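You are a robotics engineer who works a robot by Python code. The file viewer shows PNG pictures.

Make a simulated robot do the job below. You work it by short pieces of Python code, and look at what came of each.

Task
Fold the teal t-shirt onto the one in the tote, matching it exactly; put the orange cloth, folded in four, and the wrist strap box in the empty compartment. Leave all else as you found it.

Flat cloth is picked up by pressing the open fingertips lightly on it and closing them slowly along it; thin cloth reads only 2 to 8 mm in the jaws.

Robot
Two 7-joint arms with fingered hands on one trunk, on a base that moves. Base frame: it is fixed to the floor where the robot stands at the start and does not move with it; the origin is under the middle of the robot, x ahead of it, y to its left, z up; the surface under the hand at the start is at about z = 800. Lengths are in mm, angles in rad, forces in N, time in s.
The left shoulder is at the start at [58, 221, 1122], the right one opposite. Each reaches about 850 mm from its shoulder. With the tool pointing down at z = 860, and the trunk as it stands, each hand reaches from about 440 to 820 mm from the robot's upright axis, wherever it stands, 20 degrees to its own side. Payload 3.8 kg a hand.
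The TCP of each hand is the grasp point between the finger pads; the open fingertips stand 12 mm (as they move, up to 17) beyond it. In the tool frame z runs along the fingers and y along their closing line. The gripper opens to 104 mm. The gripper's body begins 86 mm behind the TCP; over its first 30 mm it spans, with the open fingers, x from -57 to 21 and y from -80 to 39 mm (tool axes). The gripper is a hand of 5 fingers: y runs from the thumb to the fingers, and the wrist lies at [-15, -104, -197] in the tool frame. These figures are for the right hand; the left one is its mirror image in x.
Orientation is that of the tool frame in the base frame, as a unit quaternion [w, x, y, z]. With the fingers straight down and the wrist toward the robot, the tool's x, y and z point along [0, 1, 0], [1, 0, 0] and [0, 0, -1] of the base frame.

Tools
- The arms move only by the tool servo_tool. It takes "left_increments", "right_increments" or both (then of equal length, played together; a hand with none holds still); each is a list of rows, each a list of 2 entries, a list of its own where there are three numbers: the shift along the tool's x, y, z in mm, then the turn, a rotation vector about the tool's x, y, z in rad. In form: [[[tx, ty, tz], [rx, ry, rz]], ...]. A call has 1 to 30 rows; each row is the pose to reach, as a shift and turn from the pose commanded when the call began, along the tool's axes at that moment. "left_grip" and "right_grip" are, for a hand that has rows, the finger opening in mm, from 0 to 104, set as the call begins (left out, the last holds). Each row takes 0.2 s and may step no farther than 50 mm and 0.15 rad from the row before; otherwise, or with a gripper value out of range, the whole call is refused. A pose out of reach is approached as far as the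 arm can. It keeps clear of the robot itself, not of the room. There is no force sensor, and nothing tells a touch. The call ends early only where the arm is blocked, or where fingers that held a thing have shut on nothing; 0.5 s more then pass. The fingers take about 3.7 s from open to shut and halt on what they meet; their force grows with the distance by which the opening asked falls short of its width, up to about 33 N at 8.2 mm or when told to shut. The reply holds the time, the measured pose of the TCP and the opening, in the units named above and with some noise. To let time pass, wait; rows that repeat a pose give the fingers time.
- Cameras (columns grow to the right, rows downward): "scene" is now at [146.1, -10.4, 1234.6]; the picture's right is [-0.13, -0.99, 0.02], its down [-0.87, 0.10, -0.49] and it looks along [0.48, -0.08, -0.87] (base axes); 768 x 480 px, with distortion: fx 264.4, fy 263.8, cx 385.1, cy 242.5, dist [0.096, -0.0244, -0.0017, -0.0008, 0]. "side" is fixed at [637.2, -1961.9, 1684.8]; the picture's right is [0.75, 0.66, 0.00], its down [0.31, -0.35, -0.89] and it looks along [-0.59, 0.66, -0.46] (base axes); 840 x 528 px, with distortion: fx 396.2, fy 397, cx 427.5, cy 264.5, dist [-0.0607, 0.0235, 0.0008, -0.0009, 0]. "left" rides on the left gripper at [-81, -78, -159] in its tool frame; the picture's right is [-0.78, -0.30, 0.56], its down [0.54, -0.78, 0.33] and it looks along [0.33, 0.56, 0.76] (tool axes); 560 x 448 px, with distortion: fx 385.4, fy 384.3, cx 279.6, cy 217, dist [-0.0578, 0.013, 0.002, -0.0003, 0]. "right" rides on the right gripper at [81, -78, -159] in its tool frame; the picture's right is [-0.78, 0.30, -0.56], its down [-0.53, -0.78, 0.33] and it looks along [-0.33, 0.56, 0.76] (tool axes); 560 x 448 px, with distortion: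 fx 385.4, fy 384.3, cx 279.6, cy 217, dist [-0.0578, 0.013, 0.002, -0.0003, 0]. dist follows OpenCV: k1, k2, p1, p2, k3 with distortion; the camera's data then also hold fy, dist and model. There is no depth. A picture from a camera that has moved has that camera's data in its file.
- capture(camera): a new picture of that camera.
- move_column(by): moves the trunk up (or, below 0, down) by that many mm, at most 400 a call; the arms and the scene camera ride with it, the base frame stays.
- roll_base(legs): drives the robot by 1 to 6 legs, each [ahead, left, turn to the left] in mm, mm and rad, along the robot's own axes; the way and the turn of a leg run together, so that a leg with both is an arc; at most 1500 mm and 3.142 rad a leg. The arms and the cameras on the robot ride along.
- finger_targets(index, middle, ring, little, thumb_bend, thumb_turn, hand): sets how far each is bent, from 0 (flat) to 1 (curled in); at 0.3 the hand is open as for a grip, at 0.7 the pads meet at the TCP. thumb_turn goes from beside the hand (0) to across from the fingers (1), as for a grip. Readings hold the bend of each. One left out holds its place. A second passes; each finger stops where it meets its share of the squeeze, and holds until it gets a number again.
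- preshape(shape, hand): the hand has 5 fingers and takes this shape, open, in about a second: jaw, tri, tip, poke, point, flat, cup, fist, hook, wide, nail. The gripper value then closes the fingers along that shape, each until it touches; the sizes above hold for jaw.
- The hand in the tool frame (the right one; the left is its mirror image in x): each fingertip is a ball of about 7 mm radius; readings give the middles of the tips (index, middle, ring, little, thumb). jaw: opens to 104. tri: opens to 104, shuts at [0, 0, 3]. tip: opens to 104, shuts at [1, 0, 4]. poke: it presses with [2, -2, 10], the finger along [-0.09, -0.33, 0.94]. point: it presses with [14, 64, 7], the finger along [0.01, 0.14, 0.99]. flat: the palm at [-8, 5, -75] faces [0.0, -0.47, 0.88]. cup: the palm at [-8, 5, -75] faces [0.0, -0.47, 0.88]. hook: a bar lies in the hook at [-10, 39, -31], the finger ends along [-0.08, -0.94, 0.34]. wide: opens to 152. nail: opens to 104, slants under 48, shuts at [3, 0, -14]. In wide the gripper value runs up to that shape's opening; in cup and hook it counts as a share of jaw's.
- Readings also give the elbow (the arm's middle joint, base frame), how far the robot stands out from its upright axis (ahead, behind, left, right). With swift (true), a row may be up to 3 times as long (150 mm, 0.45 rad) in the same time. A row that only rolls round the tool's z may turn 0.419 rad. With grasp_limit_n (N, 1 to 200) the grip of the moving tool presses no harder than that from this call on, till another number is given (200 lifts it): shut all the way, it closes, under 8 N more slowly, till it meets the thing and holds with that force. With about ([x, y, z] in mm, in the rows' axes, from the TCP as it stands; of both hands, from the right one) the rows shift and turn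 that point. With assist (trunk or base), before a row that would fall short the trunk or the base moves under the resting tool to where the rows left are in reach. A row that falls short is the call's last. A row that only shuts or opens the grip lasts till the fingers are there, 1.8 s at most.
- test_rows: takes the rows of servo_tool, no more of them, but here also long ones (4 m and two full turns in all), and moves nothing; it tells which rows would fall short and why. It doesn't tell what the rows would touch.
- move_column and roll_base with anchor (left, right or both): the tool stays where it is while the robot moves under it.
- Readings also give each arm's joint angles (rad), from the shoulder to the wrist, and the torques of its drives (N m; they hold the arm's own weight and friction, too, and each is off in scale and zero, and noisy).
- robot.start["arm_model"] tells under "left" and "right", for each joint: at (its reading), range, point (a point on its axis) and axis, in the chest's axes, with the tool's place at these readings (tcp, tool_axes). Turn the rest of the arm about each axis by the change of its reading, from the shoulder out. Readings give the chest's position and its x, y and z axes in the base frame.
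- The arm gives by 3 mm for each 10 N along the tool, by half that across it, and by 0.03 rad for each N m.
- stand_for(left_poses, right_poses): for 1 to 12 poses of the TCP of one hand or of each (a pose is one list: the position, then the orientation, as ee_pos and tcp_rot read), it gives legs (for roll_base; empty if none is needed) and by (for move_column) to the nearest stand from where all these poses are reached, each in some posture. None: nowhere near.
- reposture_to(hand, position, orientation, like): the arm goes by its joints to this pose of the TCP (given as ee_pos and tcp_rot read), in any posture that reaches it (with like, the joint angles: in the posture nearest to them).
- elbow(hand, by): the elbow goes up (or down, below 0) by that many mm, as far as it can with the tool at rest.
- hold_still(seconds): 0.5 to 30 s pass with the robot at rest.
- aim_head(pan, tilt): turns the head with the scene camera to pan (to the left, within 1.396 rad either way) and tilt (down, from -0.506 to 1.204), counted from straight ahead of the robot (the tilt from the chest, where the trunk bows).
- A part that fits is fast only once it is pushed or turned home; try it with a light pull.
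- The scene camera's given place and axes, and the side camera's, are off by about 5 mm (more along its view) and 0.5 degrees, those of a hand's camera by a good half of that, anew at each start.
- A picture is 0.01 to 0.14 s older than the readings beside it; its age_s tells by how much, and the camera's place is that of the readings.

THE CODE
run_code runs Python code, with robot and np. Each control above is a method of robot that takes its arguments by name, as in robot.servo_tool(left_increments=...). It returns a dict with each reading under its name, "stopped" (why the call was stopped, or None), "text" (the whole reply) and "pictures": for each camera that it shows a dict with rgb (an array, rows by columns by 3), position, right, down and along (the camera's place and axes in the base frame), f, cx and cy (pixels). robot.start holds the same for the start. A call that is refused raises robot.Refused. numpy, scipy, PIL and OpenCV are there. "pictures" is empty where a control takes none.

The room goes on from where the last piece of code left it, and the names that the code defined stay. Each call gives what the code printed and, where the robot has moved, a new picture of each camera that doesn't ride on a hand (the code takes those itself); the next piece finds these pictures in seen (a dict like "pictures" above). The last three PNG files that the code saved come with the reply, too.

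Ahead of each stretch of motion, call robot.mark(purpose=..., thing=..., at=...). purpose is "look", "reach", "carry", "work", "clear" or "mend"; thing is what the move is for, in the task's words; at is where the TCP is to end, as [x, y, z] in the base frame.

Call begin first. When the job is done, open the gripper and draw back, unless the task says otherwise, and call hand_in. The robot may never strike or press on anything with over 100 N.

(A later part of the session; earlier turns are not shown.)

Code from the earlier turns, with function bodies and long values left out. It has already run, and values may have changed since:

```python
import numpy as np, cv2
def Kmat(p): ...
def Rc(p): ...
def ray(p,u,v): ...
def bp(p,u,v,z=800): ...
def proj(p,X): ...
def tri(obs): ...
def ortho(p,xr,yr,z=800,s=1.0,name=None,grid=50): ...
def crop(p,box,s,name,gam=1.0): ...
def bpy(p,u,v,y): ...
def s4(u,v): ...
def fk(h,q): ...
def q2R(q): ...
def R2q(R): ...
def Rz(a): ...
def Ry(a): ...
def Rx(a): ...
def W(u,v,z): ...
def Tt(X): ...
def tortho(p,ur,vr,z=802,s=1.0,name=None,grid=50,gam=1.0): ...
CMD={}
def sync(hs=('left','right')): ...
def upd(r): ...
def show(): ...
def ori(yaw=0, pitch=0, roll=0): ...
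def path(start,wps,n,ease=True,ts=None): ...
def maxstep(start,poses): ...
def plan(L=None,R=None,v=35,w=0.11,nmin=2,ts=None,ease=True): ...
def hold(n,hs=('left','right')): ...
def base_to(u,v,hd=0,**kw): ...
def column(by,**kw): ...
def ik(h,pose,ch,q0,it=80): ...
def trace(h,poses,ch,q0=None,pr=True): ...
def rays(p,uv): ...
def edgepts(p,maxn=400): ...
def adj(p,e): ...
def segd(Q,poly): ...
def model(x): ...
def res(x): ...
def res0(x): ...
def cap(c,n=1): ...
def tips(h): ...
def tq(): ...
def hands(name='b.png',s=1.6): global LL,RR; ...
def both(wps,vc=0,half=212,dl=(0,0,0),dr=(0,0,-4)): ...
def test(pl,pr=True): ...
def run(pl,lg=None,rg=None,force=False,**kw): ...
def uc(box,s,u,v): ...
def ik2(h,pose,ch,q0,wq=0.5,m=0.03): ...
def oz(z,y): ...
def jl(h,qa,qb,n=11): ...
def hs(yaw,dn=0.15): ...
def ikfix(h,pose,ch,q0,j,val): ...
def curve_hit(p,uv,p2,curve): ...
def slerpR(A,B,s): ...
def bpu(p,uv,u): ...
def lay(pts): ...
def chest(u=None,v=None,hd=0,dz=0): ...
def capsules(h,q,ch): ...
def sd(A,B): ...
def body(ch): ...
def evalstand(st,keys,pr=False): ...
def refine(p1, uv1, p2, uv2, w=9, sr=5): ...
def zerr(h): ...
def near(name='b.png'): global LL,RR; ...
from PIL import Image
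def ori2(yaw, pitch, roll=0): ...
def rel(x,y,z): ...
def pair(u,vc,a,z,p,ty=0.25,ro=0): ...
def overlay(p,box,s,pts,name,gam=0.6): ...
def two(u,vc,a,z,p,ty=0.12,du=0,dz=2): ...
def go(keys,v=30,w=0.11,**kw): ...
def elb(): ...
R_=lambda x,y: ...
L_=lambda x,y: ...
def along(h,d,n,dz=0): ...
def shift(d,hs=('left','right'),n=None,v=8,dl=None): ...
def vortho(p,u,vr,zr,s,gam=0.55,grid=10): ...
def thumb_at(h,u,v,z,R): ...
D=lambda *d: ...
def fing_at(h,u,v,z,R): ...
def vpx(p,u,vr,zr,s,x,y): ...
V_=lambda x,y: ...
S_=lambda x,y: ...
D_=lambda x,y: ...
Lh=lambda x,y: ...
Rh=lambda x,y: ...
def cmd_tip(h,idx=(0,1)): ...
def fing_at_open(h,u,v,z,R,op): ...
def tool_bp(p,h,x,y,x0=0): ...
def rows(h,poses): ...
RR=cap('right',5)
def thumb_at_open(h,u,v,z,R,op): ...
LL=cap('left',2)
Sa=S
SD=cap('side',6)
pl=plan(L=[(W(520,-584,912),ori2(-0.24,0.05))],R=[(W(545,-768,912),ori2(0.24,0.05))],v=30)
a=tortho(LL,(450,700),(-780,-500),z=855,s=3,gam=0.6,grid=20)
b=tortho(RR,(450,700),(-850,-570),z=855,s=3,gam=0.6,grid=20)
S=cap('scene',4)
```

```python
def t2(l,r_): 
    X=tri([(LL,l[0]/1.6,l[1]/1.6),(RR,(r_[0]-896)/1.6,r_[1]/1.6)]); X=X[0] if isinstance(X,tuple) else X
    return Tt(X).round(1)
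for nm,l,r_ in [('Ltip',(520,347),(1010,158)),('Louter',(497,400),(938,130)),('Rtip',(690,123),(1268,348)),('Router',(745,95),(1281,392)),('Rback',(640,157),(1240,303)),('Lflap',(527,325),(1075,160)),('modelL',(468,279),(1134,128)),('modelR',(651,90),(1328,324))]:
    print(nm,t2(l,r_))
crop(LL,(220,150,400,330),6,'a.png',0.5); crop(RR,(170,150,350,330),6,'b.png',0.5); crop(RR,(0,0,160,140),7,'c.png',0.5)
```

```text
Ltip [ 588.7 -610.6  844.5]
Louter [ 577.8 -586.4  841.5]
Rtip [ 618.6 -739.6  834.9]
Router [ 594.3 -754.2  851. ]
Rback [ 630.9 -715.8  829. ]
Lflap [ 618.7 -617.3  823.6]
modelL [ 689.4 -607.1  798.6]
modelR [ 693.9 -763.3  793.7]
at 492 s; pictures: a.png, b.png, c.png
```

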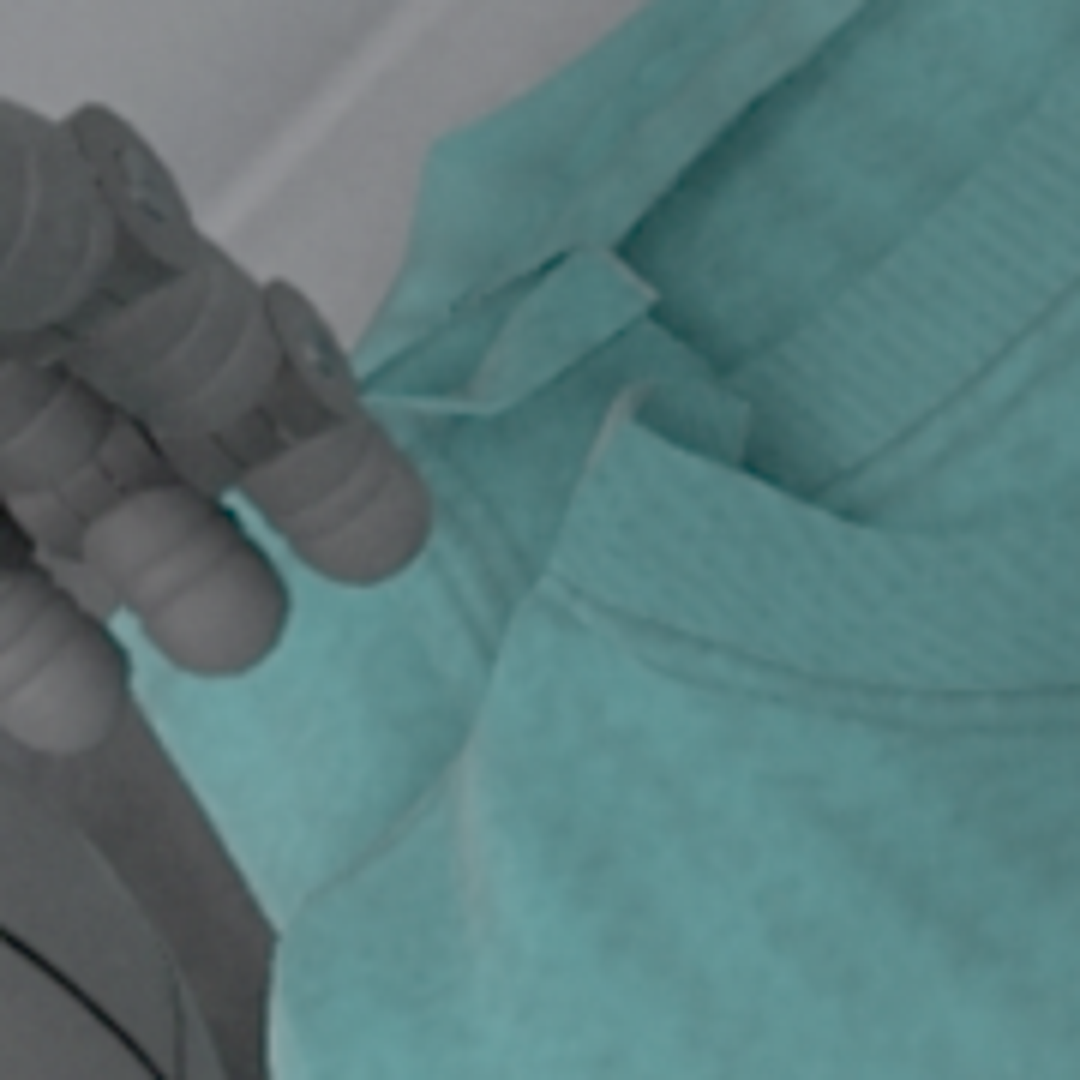

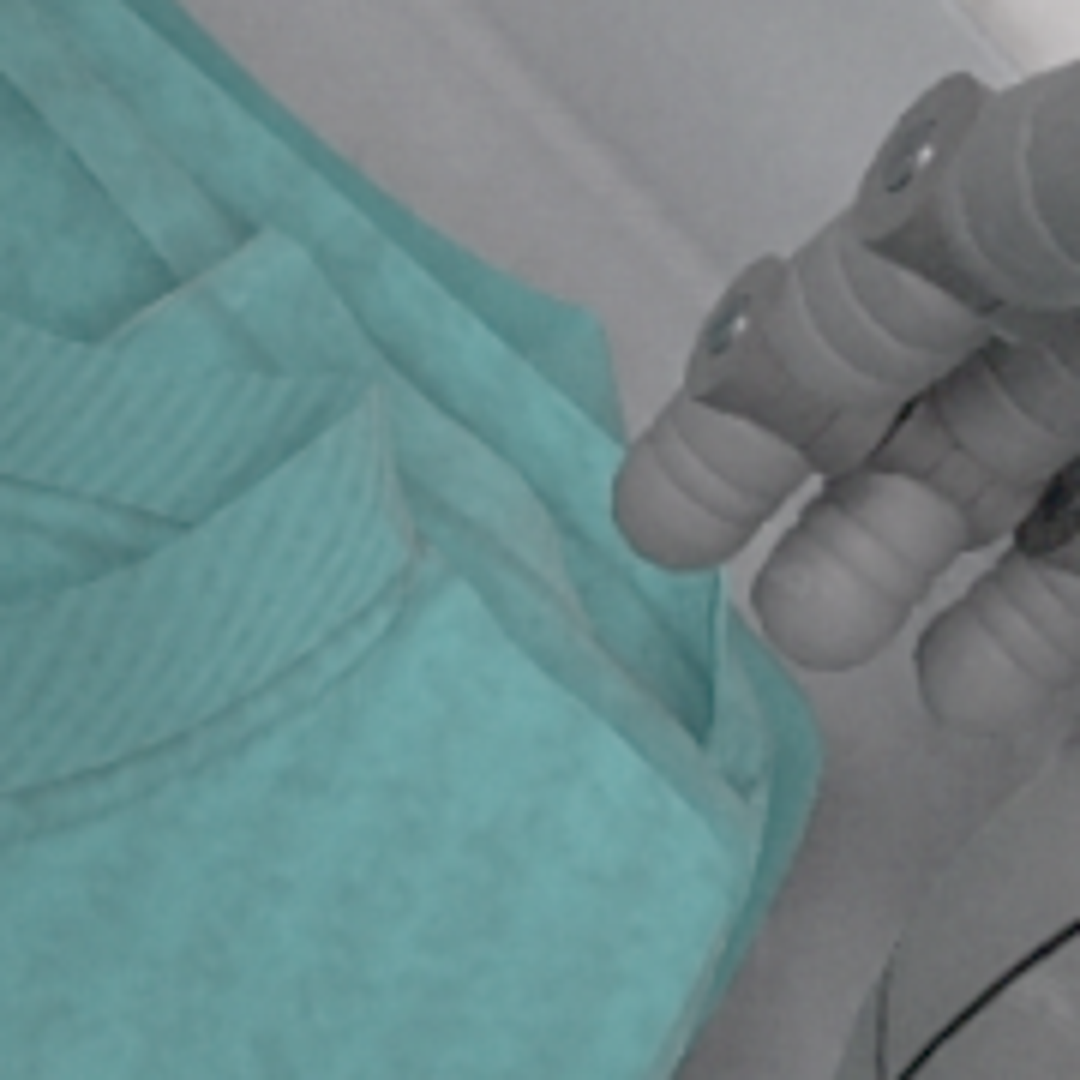

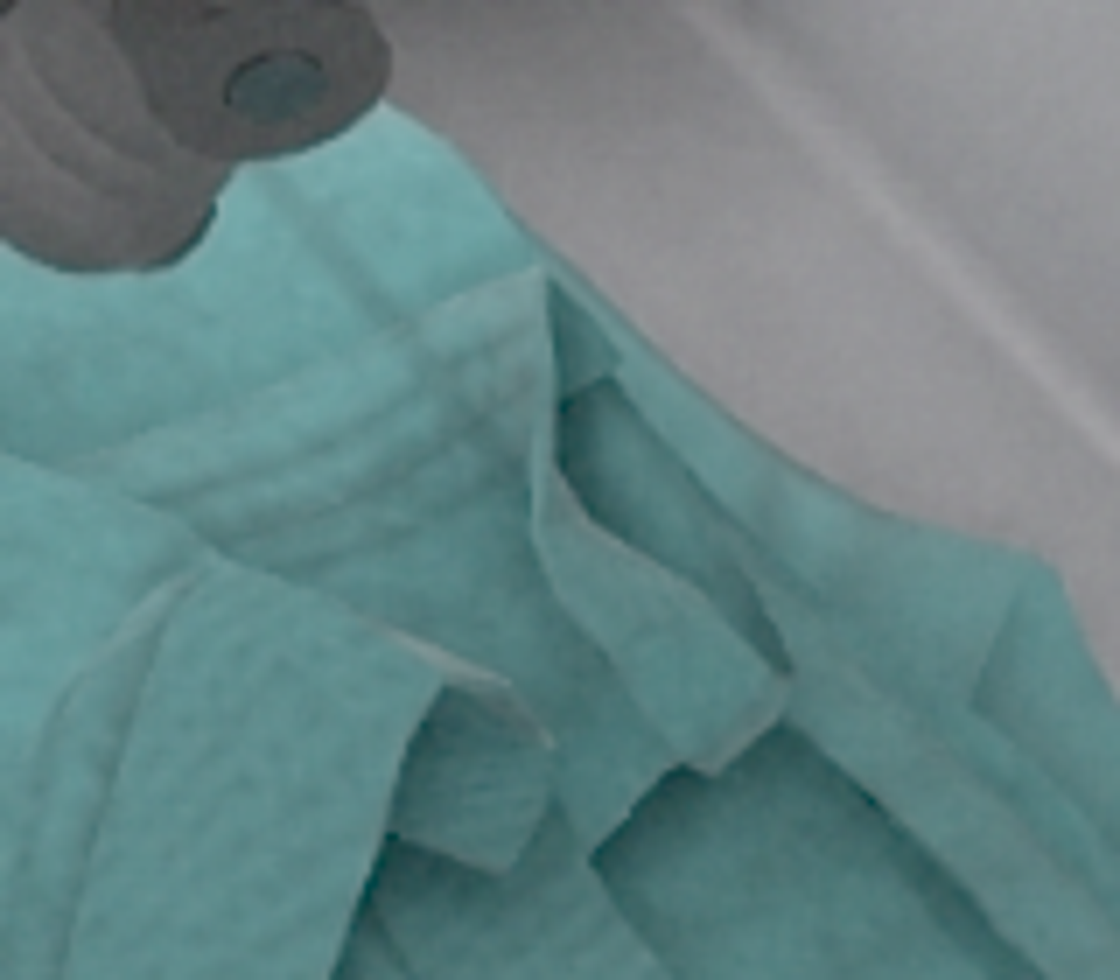

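```python
RL,RRr=ori2(-0.24,0.1),ori2(0.24,0.1)
A=thumb_at_open('left',515,-571,845,RL,46); B=thumb_at_open('right',542,-778,843.5,RRr,46)
print(Tt(A[0]),Tt(B[0]))
robot.mark(purpose="mend",thing="teal t-shirt",at=[float(x) for x in (A[0]+B[0])/2])
pl=plan(L=[(A[0]+D(-2,0,30),RL),A],R=[(B[0]+D(-2,0,30),RRr),B],v=16)
r=run(pl,lg=46,rg=46); show(); elb(); print(tips('left'),tips('right'))
near('b.png')
SD=cap('side',6); crop(SD,(740,350,840,450),12,'c.png',0.6)
```

```text
[ 544.71861529 -578.27264154  850.58234633] [ 571.71861529 -770.72735846  849.08234633]
left T [ 545.7 -577.9  853.5] err [1.  0.4 2.9] rot err 0.008 open 45.9 q [ 1.54  0.35 -1.21  0.97  0.95 -0.96  0.39]
right T [ 573.4 -770.5  851.7] err [1.6 0.3 2.6] rot err 0.005 open 47.0 q [ 1.56  0.17 -1.12  0.67  0.94 -0.91  0.25]
base [-208.7 -685. ] 0.002 t 493.7 trunk [-167.0, 289.0]
elbows [ 136. -387. 1022.] [ 148. -927. 1028.]
[[ 572.9 -591.   852. ]
 [ 577.8 -574.1  852. ]
 [ 582.1 -558.8  854.8]
 [ 587.3 -543.1  868.8]
 [ 515.5 -570.9  848. ]] [[ 601.4 -757.1  850.4]
 [ 606.  -773.8  850.5]
 [ 610.1 -790.5  854.7]
 [ 613.  -805.   866.8]
 [ 543.9 -777.9  845.3]]
at 494 s; pictures: scene, side, b.png, c.png
```

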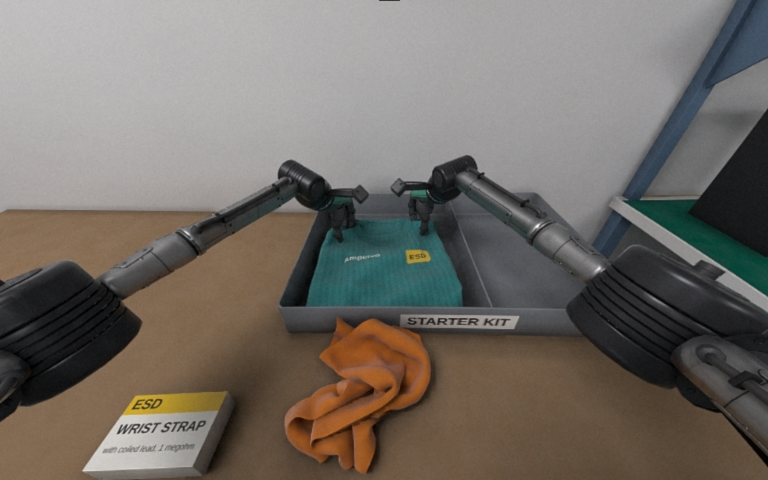

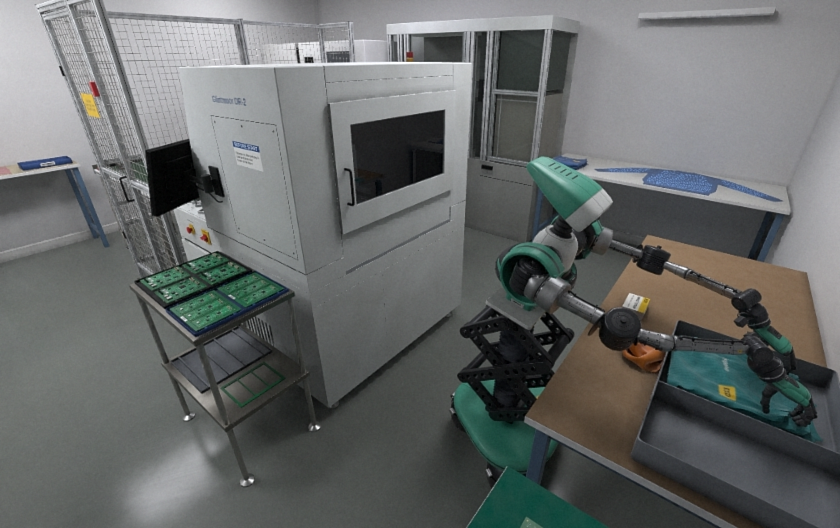

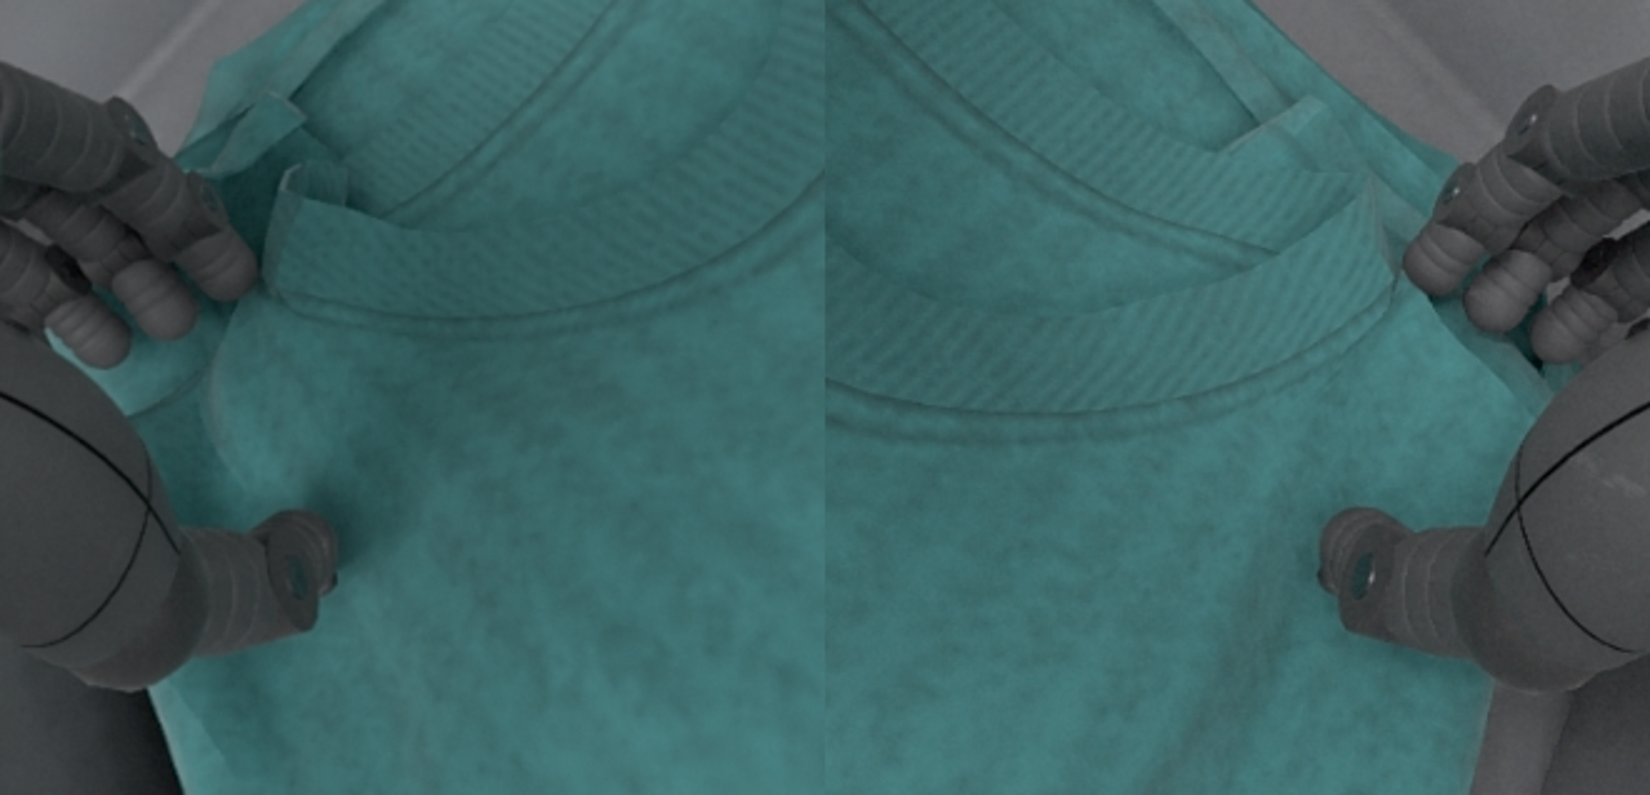

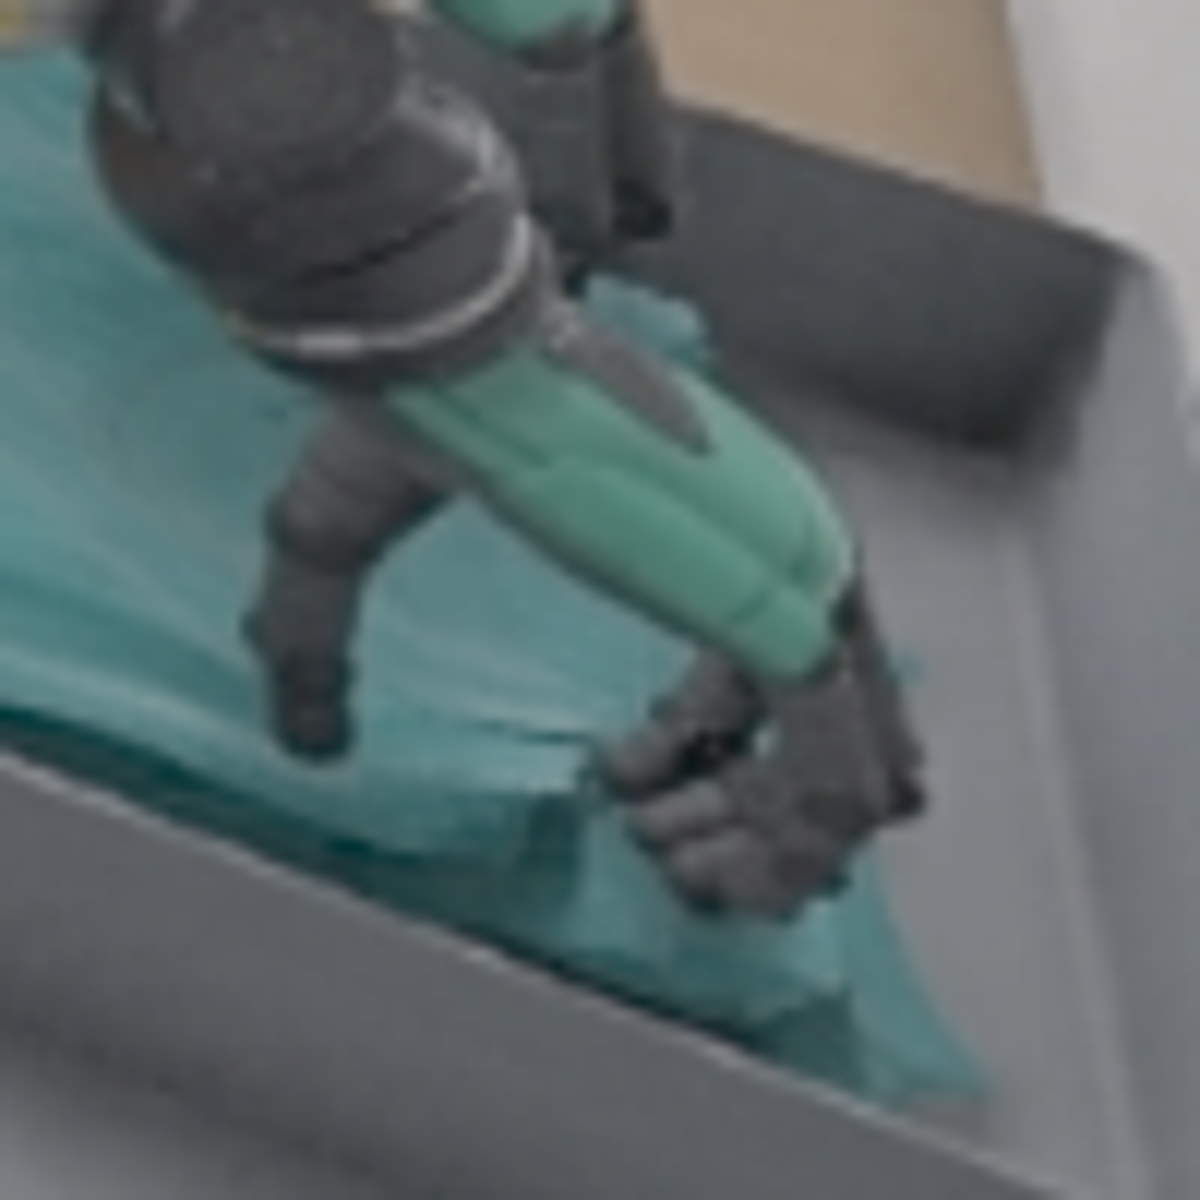

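```python
pl={'left':along('left',[0,-12,0],9,dz=-1.5),'right':along('right',[0,-12,0],9,dz=-2.5)}
for h in pl: pl[h]+= [pl[h][-1]]*4
r=run(pl,lg=0,rg=0,grasp_limit_n=18); show(); print(tips('left'),tips('right'))
near('a.png')
r=run(plan(L=[(CMD['left'][0]+D(6,0,28),ori2(-0.24,0.14))],R=[(CMD['right'][0]+D(4,0,28),ori2(0.24,0.14))],v=8)); show()
near('b.png')
SD=cap('side',6); crop(SD,(720,340,840,450),10,'c.png',0.6)
```

```text
left T [ 534.7 -574.8  851.2] err [1.6 0.6 3.3] rot err 0.007 open 0.0 q [ 1.52  0.4  -1.21  1.06  0.93 -0.97  0.44]
right T [ 562.  -772.3  849.1] err [1.9 1.2 3.7] rot err 0.003 open 0.0 q [ 1.54  0.25 -1.16  0.82  0.94 -0.93  0.33]
base [-208.6 -685. ] 0.002 t 496.5 trunk [-167.0, 289.0]
[[ 536.9 -580.6  847.6]
 [ 539.4 -562.4  847.6]
 [ 541.6 -547.8  850.4]
 [ 545.4 -533.4  863.2]
 [ 525.8 -573.4  847.1]] [[ 566.4 -769.6  846. ]
 [ 570.3 -781.5  844.8]
 [ 568.4 -799.6  848.9]
 [ 572.4 -813.9  861.5]
 [ 554.5 -776.7  842.6]]
left T [ 540.3 -575.3  877.9] err [1.2 0.1 2. ] rot err 0.008 open 0.0 q [ 1.54  0.42 -1.18  1.09  0.92 -0.98  0.44]
right T [ 566.2 -772.9  876.4] err [2.1 0.7 3. ] rot err 0.005 open 0.0 q [ 1.57  0.27 -1.15  0.86  0.92 -0.94  0.35]
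base [-208.6 -685. ] 0.002 t 498.6 trunk [-167.0, 289.0]
at 499 s; pictures: scene, side, a.png, b.png, c.png
```

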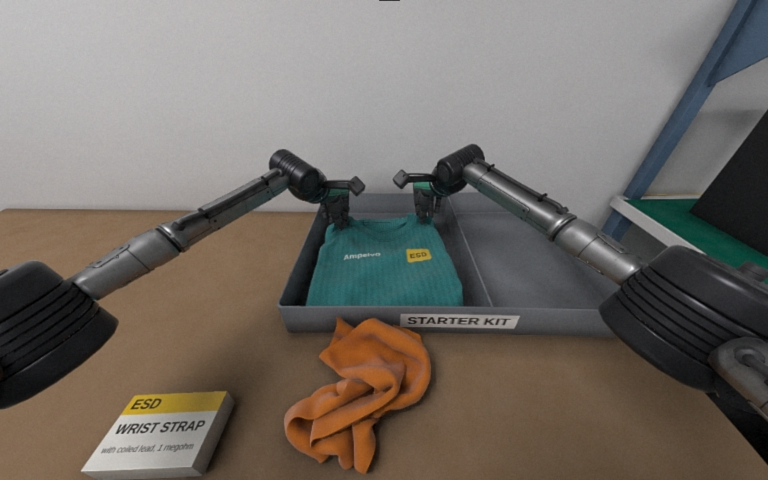

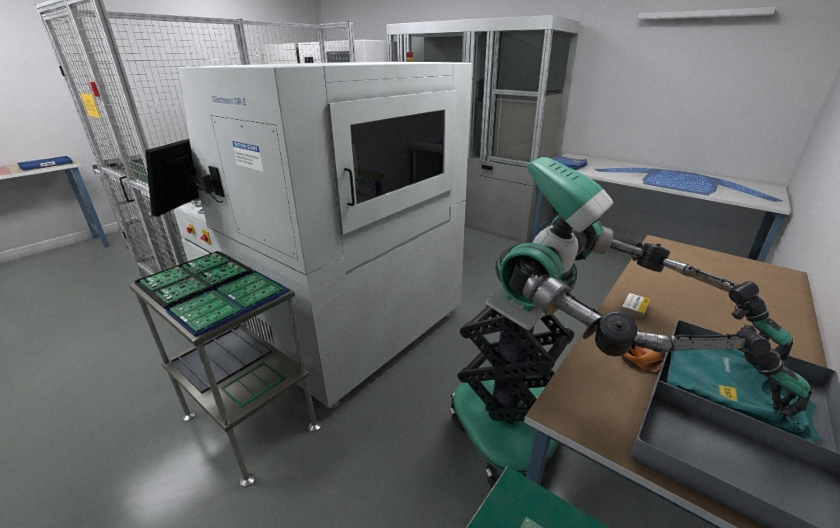

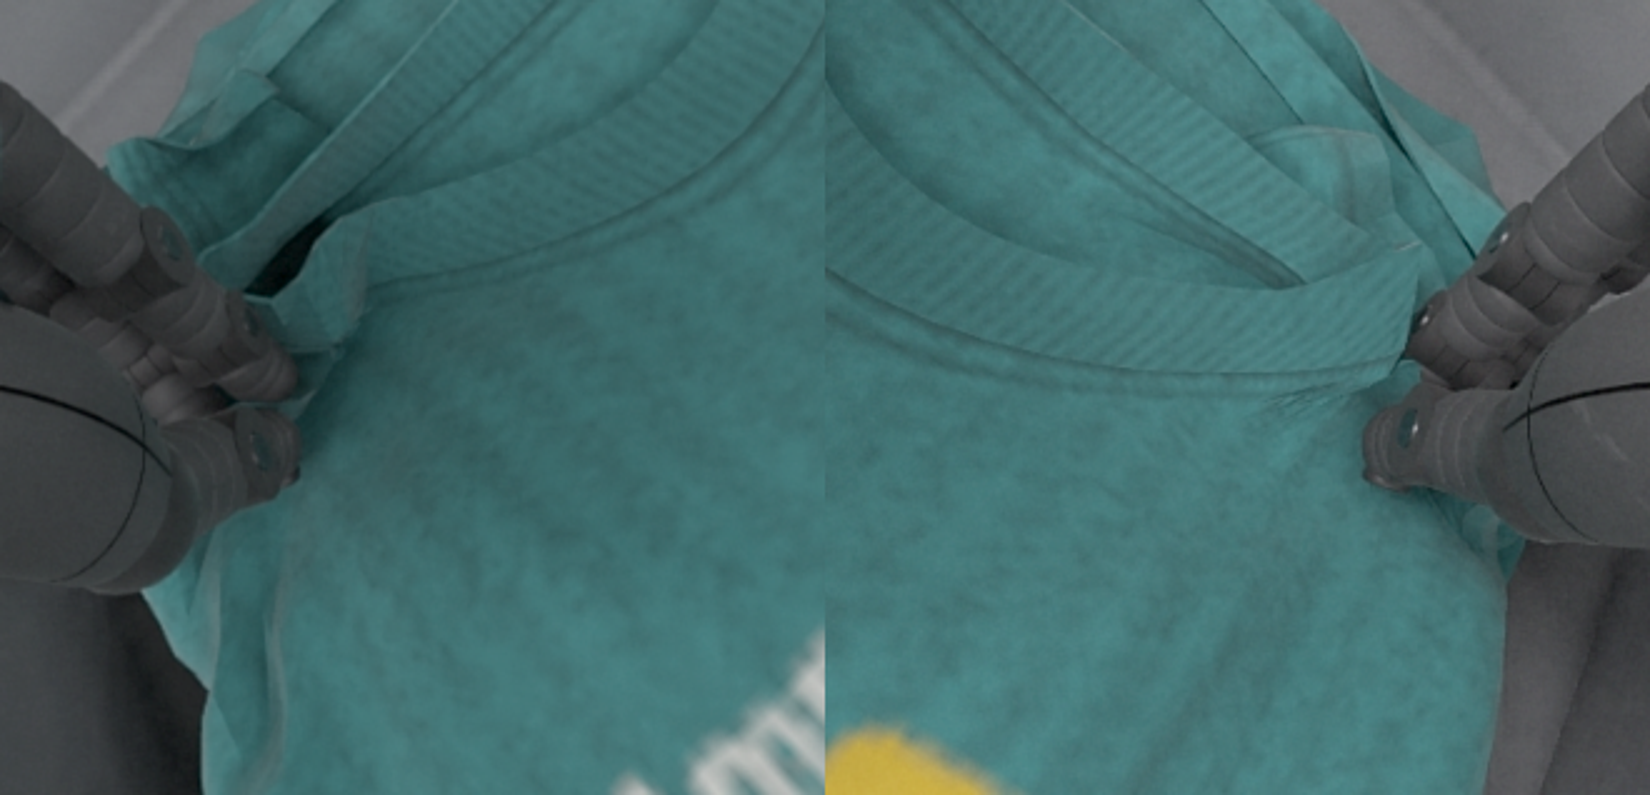

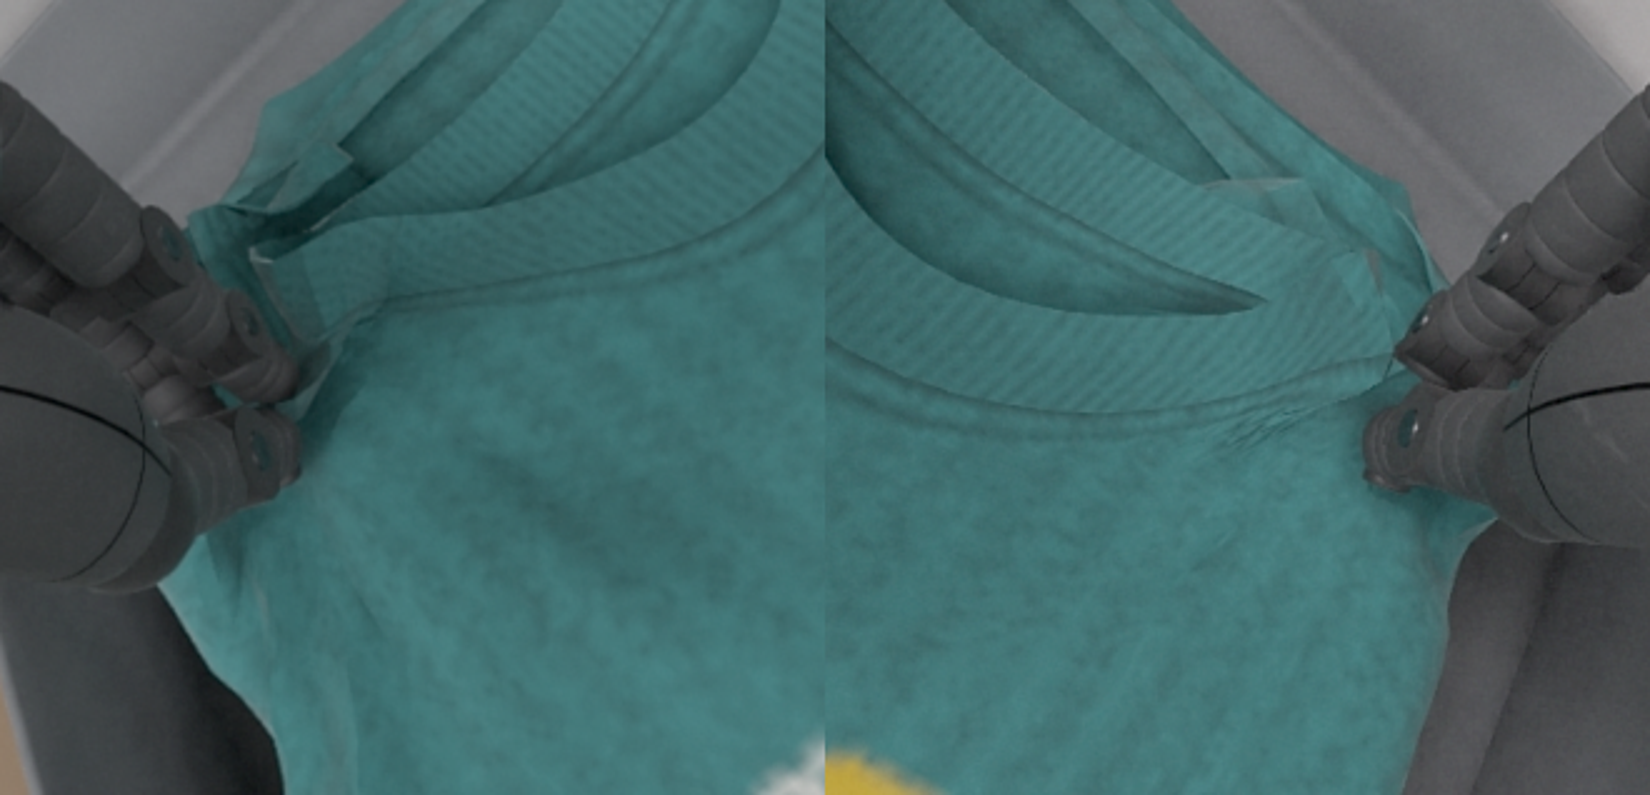

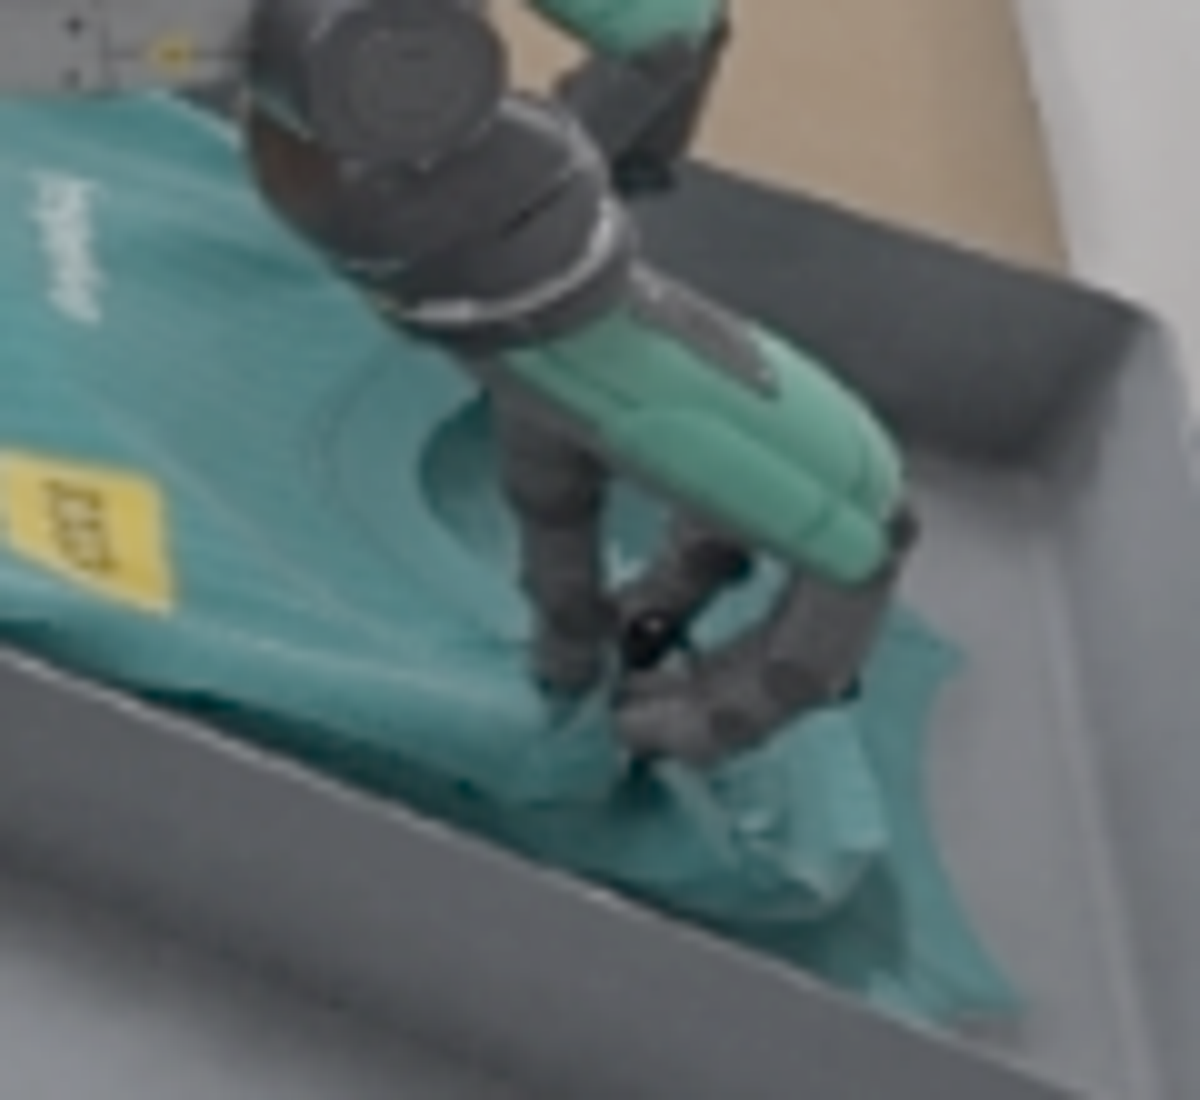

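```python
Sa=cap('scene',3); SDa=SD
robot.mark(purpose="mend",thing="teal t-shirt",at=[float(x) for x in W(612,-682,880)])
pl=plan(L=[(W(590,-584,888),ori2(-0.24,0.24))],R=[(W(598,-778,886),ori2(0.24,0.24))],v=8)
r=run(pl); show()
hands('b.png'); S=cap('scene',3)
a=tortho(Sa,(260,720),(-880,-490),z=855,s=1.8,gam=0.7); b=tortho(S,(260,720),(-880,-490),z=855,s=1.8,gam=0.7)
Image.fromarray(np.hstack([a,b])).save('a.png')
SD=cap('side',6)
def sidepair(p,q,box=(655,320,840,455),s=5,name='c.png'):
    ims=[np.array(Image.fromarray((255*(x['rgb']/255.)**0.6).astype(np.uint8)).crop(box).resize(((box[2]-box[0])*s,(box[3]-box[1])*s),Image.BICUBIC)) for x in(p,q)]
    Image.fromarray(np.hstack(ims)).save(name)
sidepair(SDa,SD)
```

```text
left T [ 590.9 -583.2  889.4] err [0.9 0.8 1.4] rot err 0.005 open 0.0 q [ 1.58  0.26 -1.15  0.79  0.93 -0.82  0.3 ]
right T [ 599.9 -777.7  888.6] err [1.9 0.3 2.6] rot err 0.007 open 0.0 q [ 1.59  0.2  -1.12  0.7   0.92 -0.8   0.26]
base [-208.6 -685. ] 0.002 t 501.0 trunk [-167.0, 289.0]
at 501 s; pictures: scene, side, b.png, a.png, c.png
```

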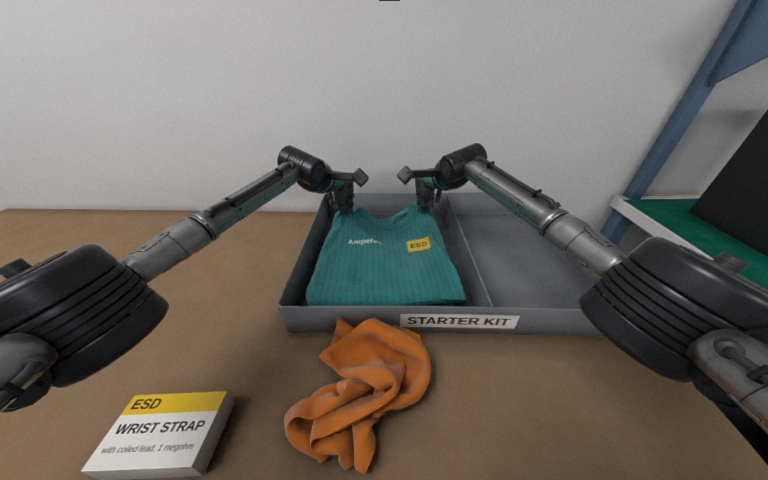

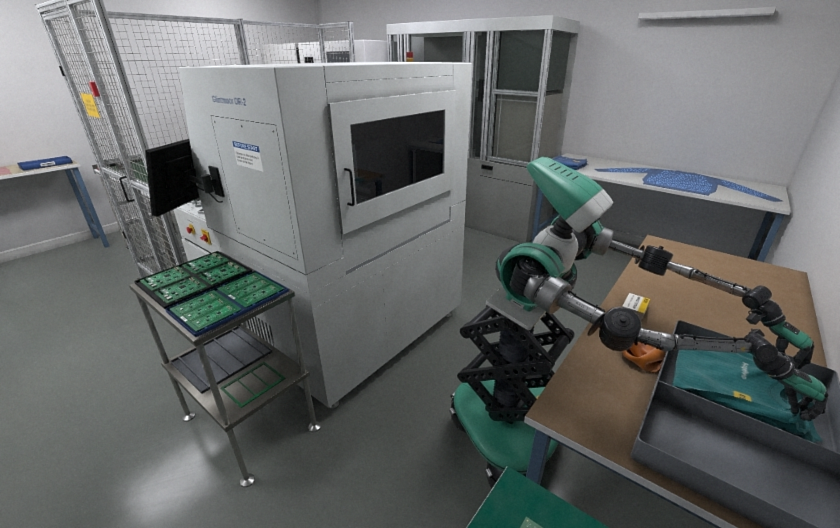

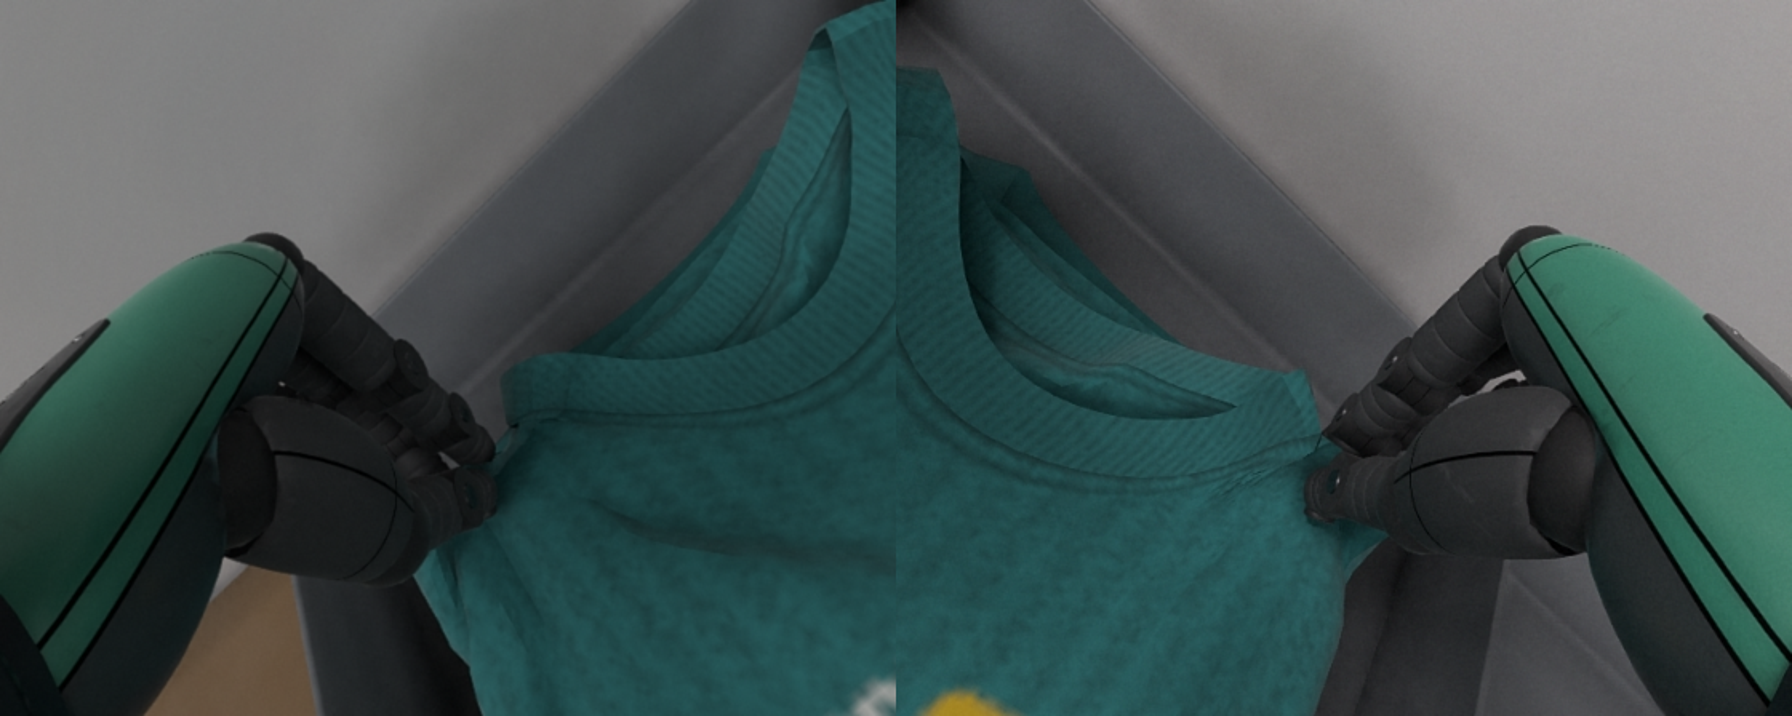

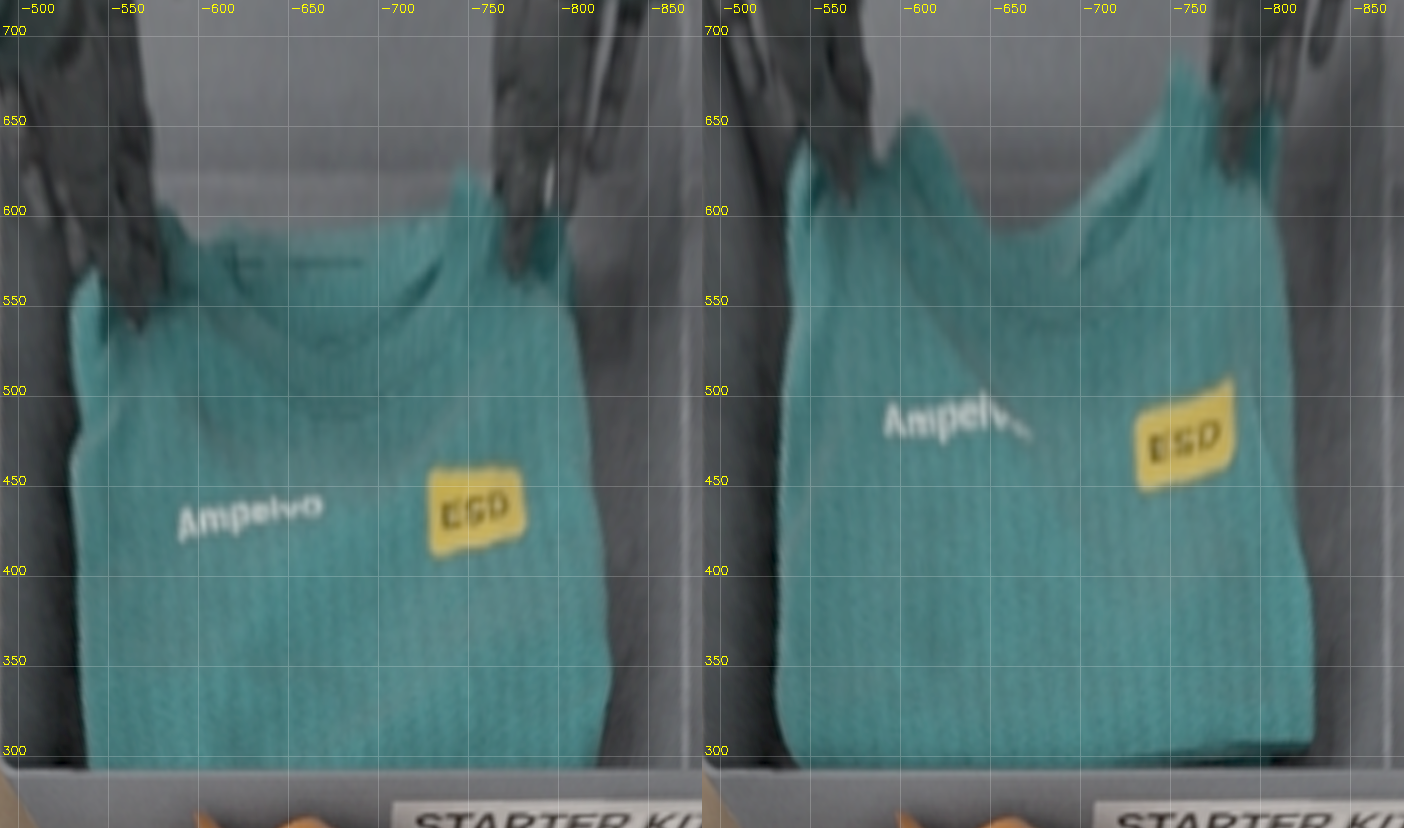

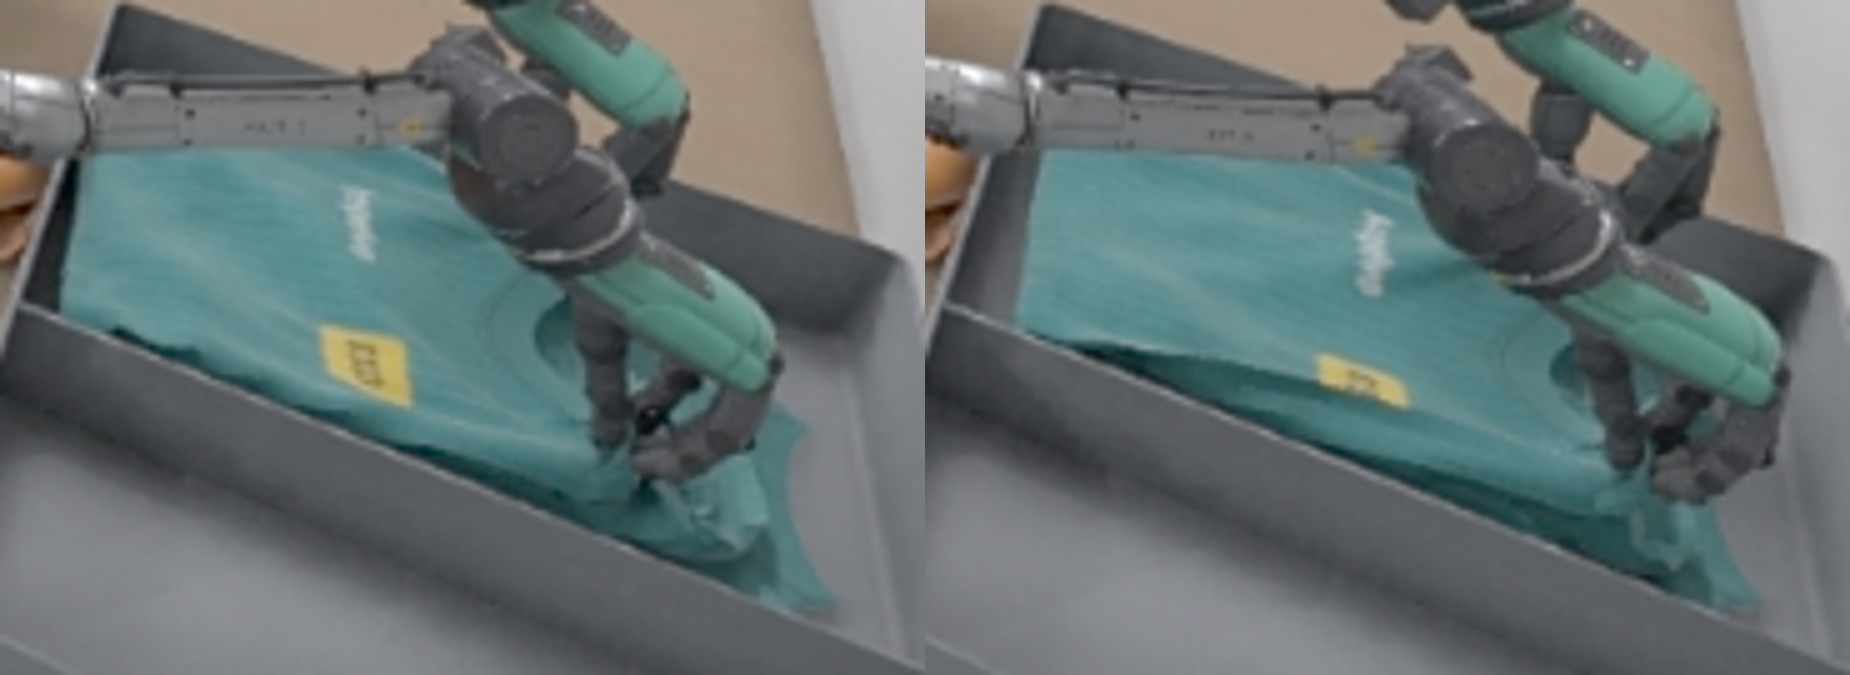

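```python
pl=plan(L=[(W(606,-587,872),ori2(-0.24,0.28)),(W(611,-588,856),ori2(-0.24,0.28))],R=[(W(605,-779,870),ori2(0.24,0.28)),(W(607,-779,854),ori2(0.24,0.28))],v=8)
r=run(pl); show()
pl={}
for h in('left','right'):
    p,R=CMD[h]; e=R@np.array([0,10.,0]); e[2]=1
    pl[h]=[(p+e*min(1,(i+1)/6),R) for i in range(7)]
r=run(pl,lg=36,rg=36)
near('b.png')
pl=plan(L=[(CMD['left'][0]+D(-4,0,30),ori2(-0.24,0.26)),(W(540,-590,925),ori2(-0.22,0.1))],R=[(CMD['right'][0]+D(-4,0,30),ori2(0.24,0.26)),(W(540,-776,925),ori2(0.22,0.1))],v=22)
r=run(pl); show()
LL=cap('left',2);RR=cap('right',2)
a=tortho(LL,(450,700),(-780,-500),z=850,s=3,gam=0.6,grid=20); b=tortho(RR,(450,700),(-850,-570),z=850,s=3,gam=0.6,grid=20)
Image.fromarray(np.hstack([a,b])).save('a.png')
S=cap('scene',4); tortho(S,(260,720),(-880,-490),z=850,s=2.2,gam=0.7,name='c.png')
```

```text
left T [ 611.9 -587.9  858.1] err [0.9 0.1 2.1] rot err 0.006 open 0.0 q [ 1.57  0.14 -1.13  0.54  0.96 -0.67  0.18]
right T [ 608.6 -779.   857.5] err [1.6 0.  3.5] rot err 0.01 open 0.0 q [ 1.54  0.18 -1.11  0.63  0.9  -0.68  0.24]
base [-208.6 -685. ] 0.002 t 503.2 trunk [-167.0, 289.0]
left T [ 540.5 -589.7  926.4] err [0.5 0.3 1.4] rot err 0.006 open 37.0 q [ 1.65  0.35 -1.18  1.02  0.97 -1.09  0.43]
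right T [ 541.8 -775.8  926.8] err [1.8 0.2 1.8] rot err 0.009 open 37.7 q [ 1.63  0.35 -1.14  1.02  0.94 -1.1   0.43]
base [-208.6 -685. ] 0.002 t 507.5 trunk [-167.0, 289.0]
at 507 s; pictures: scene, side, b.png, a.png, c.png
```

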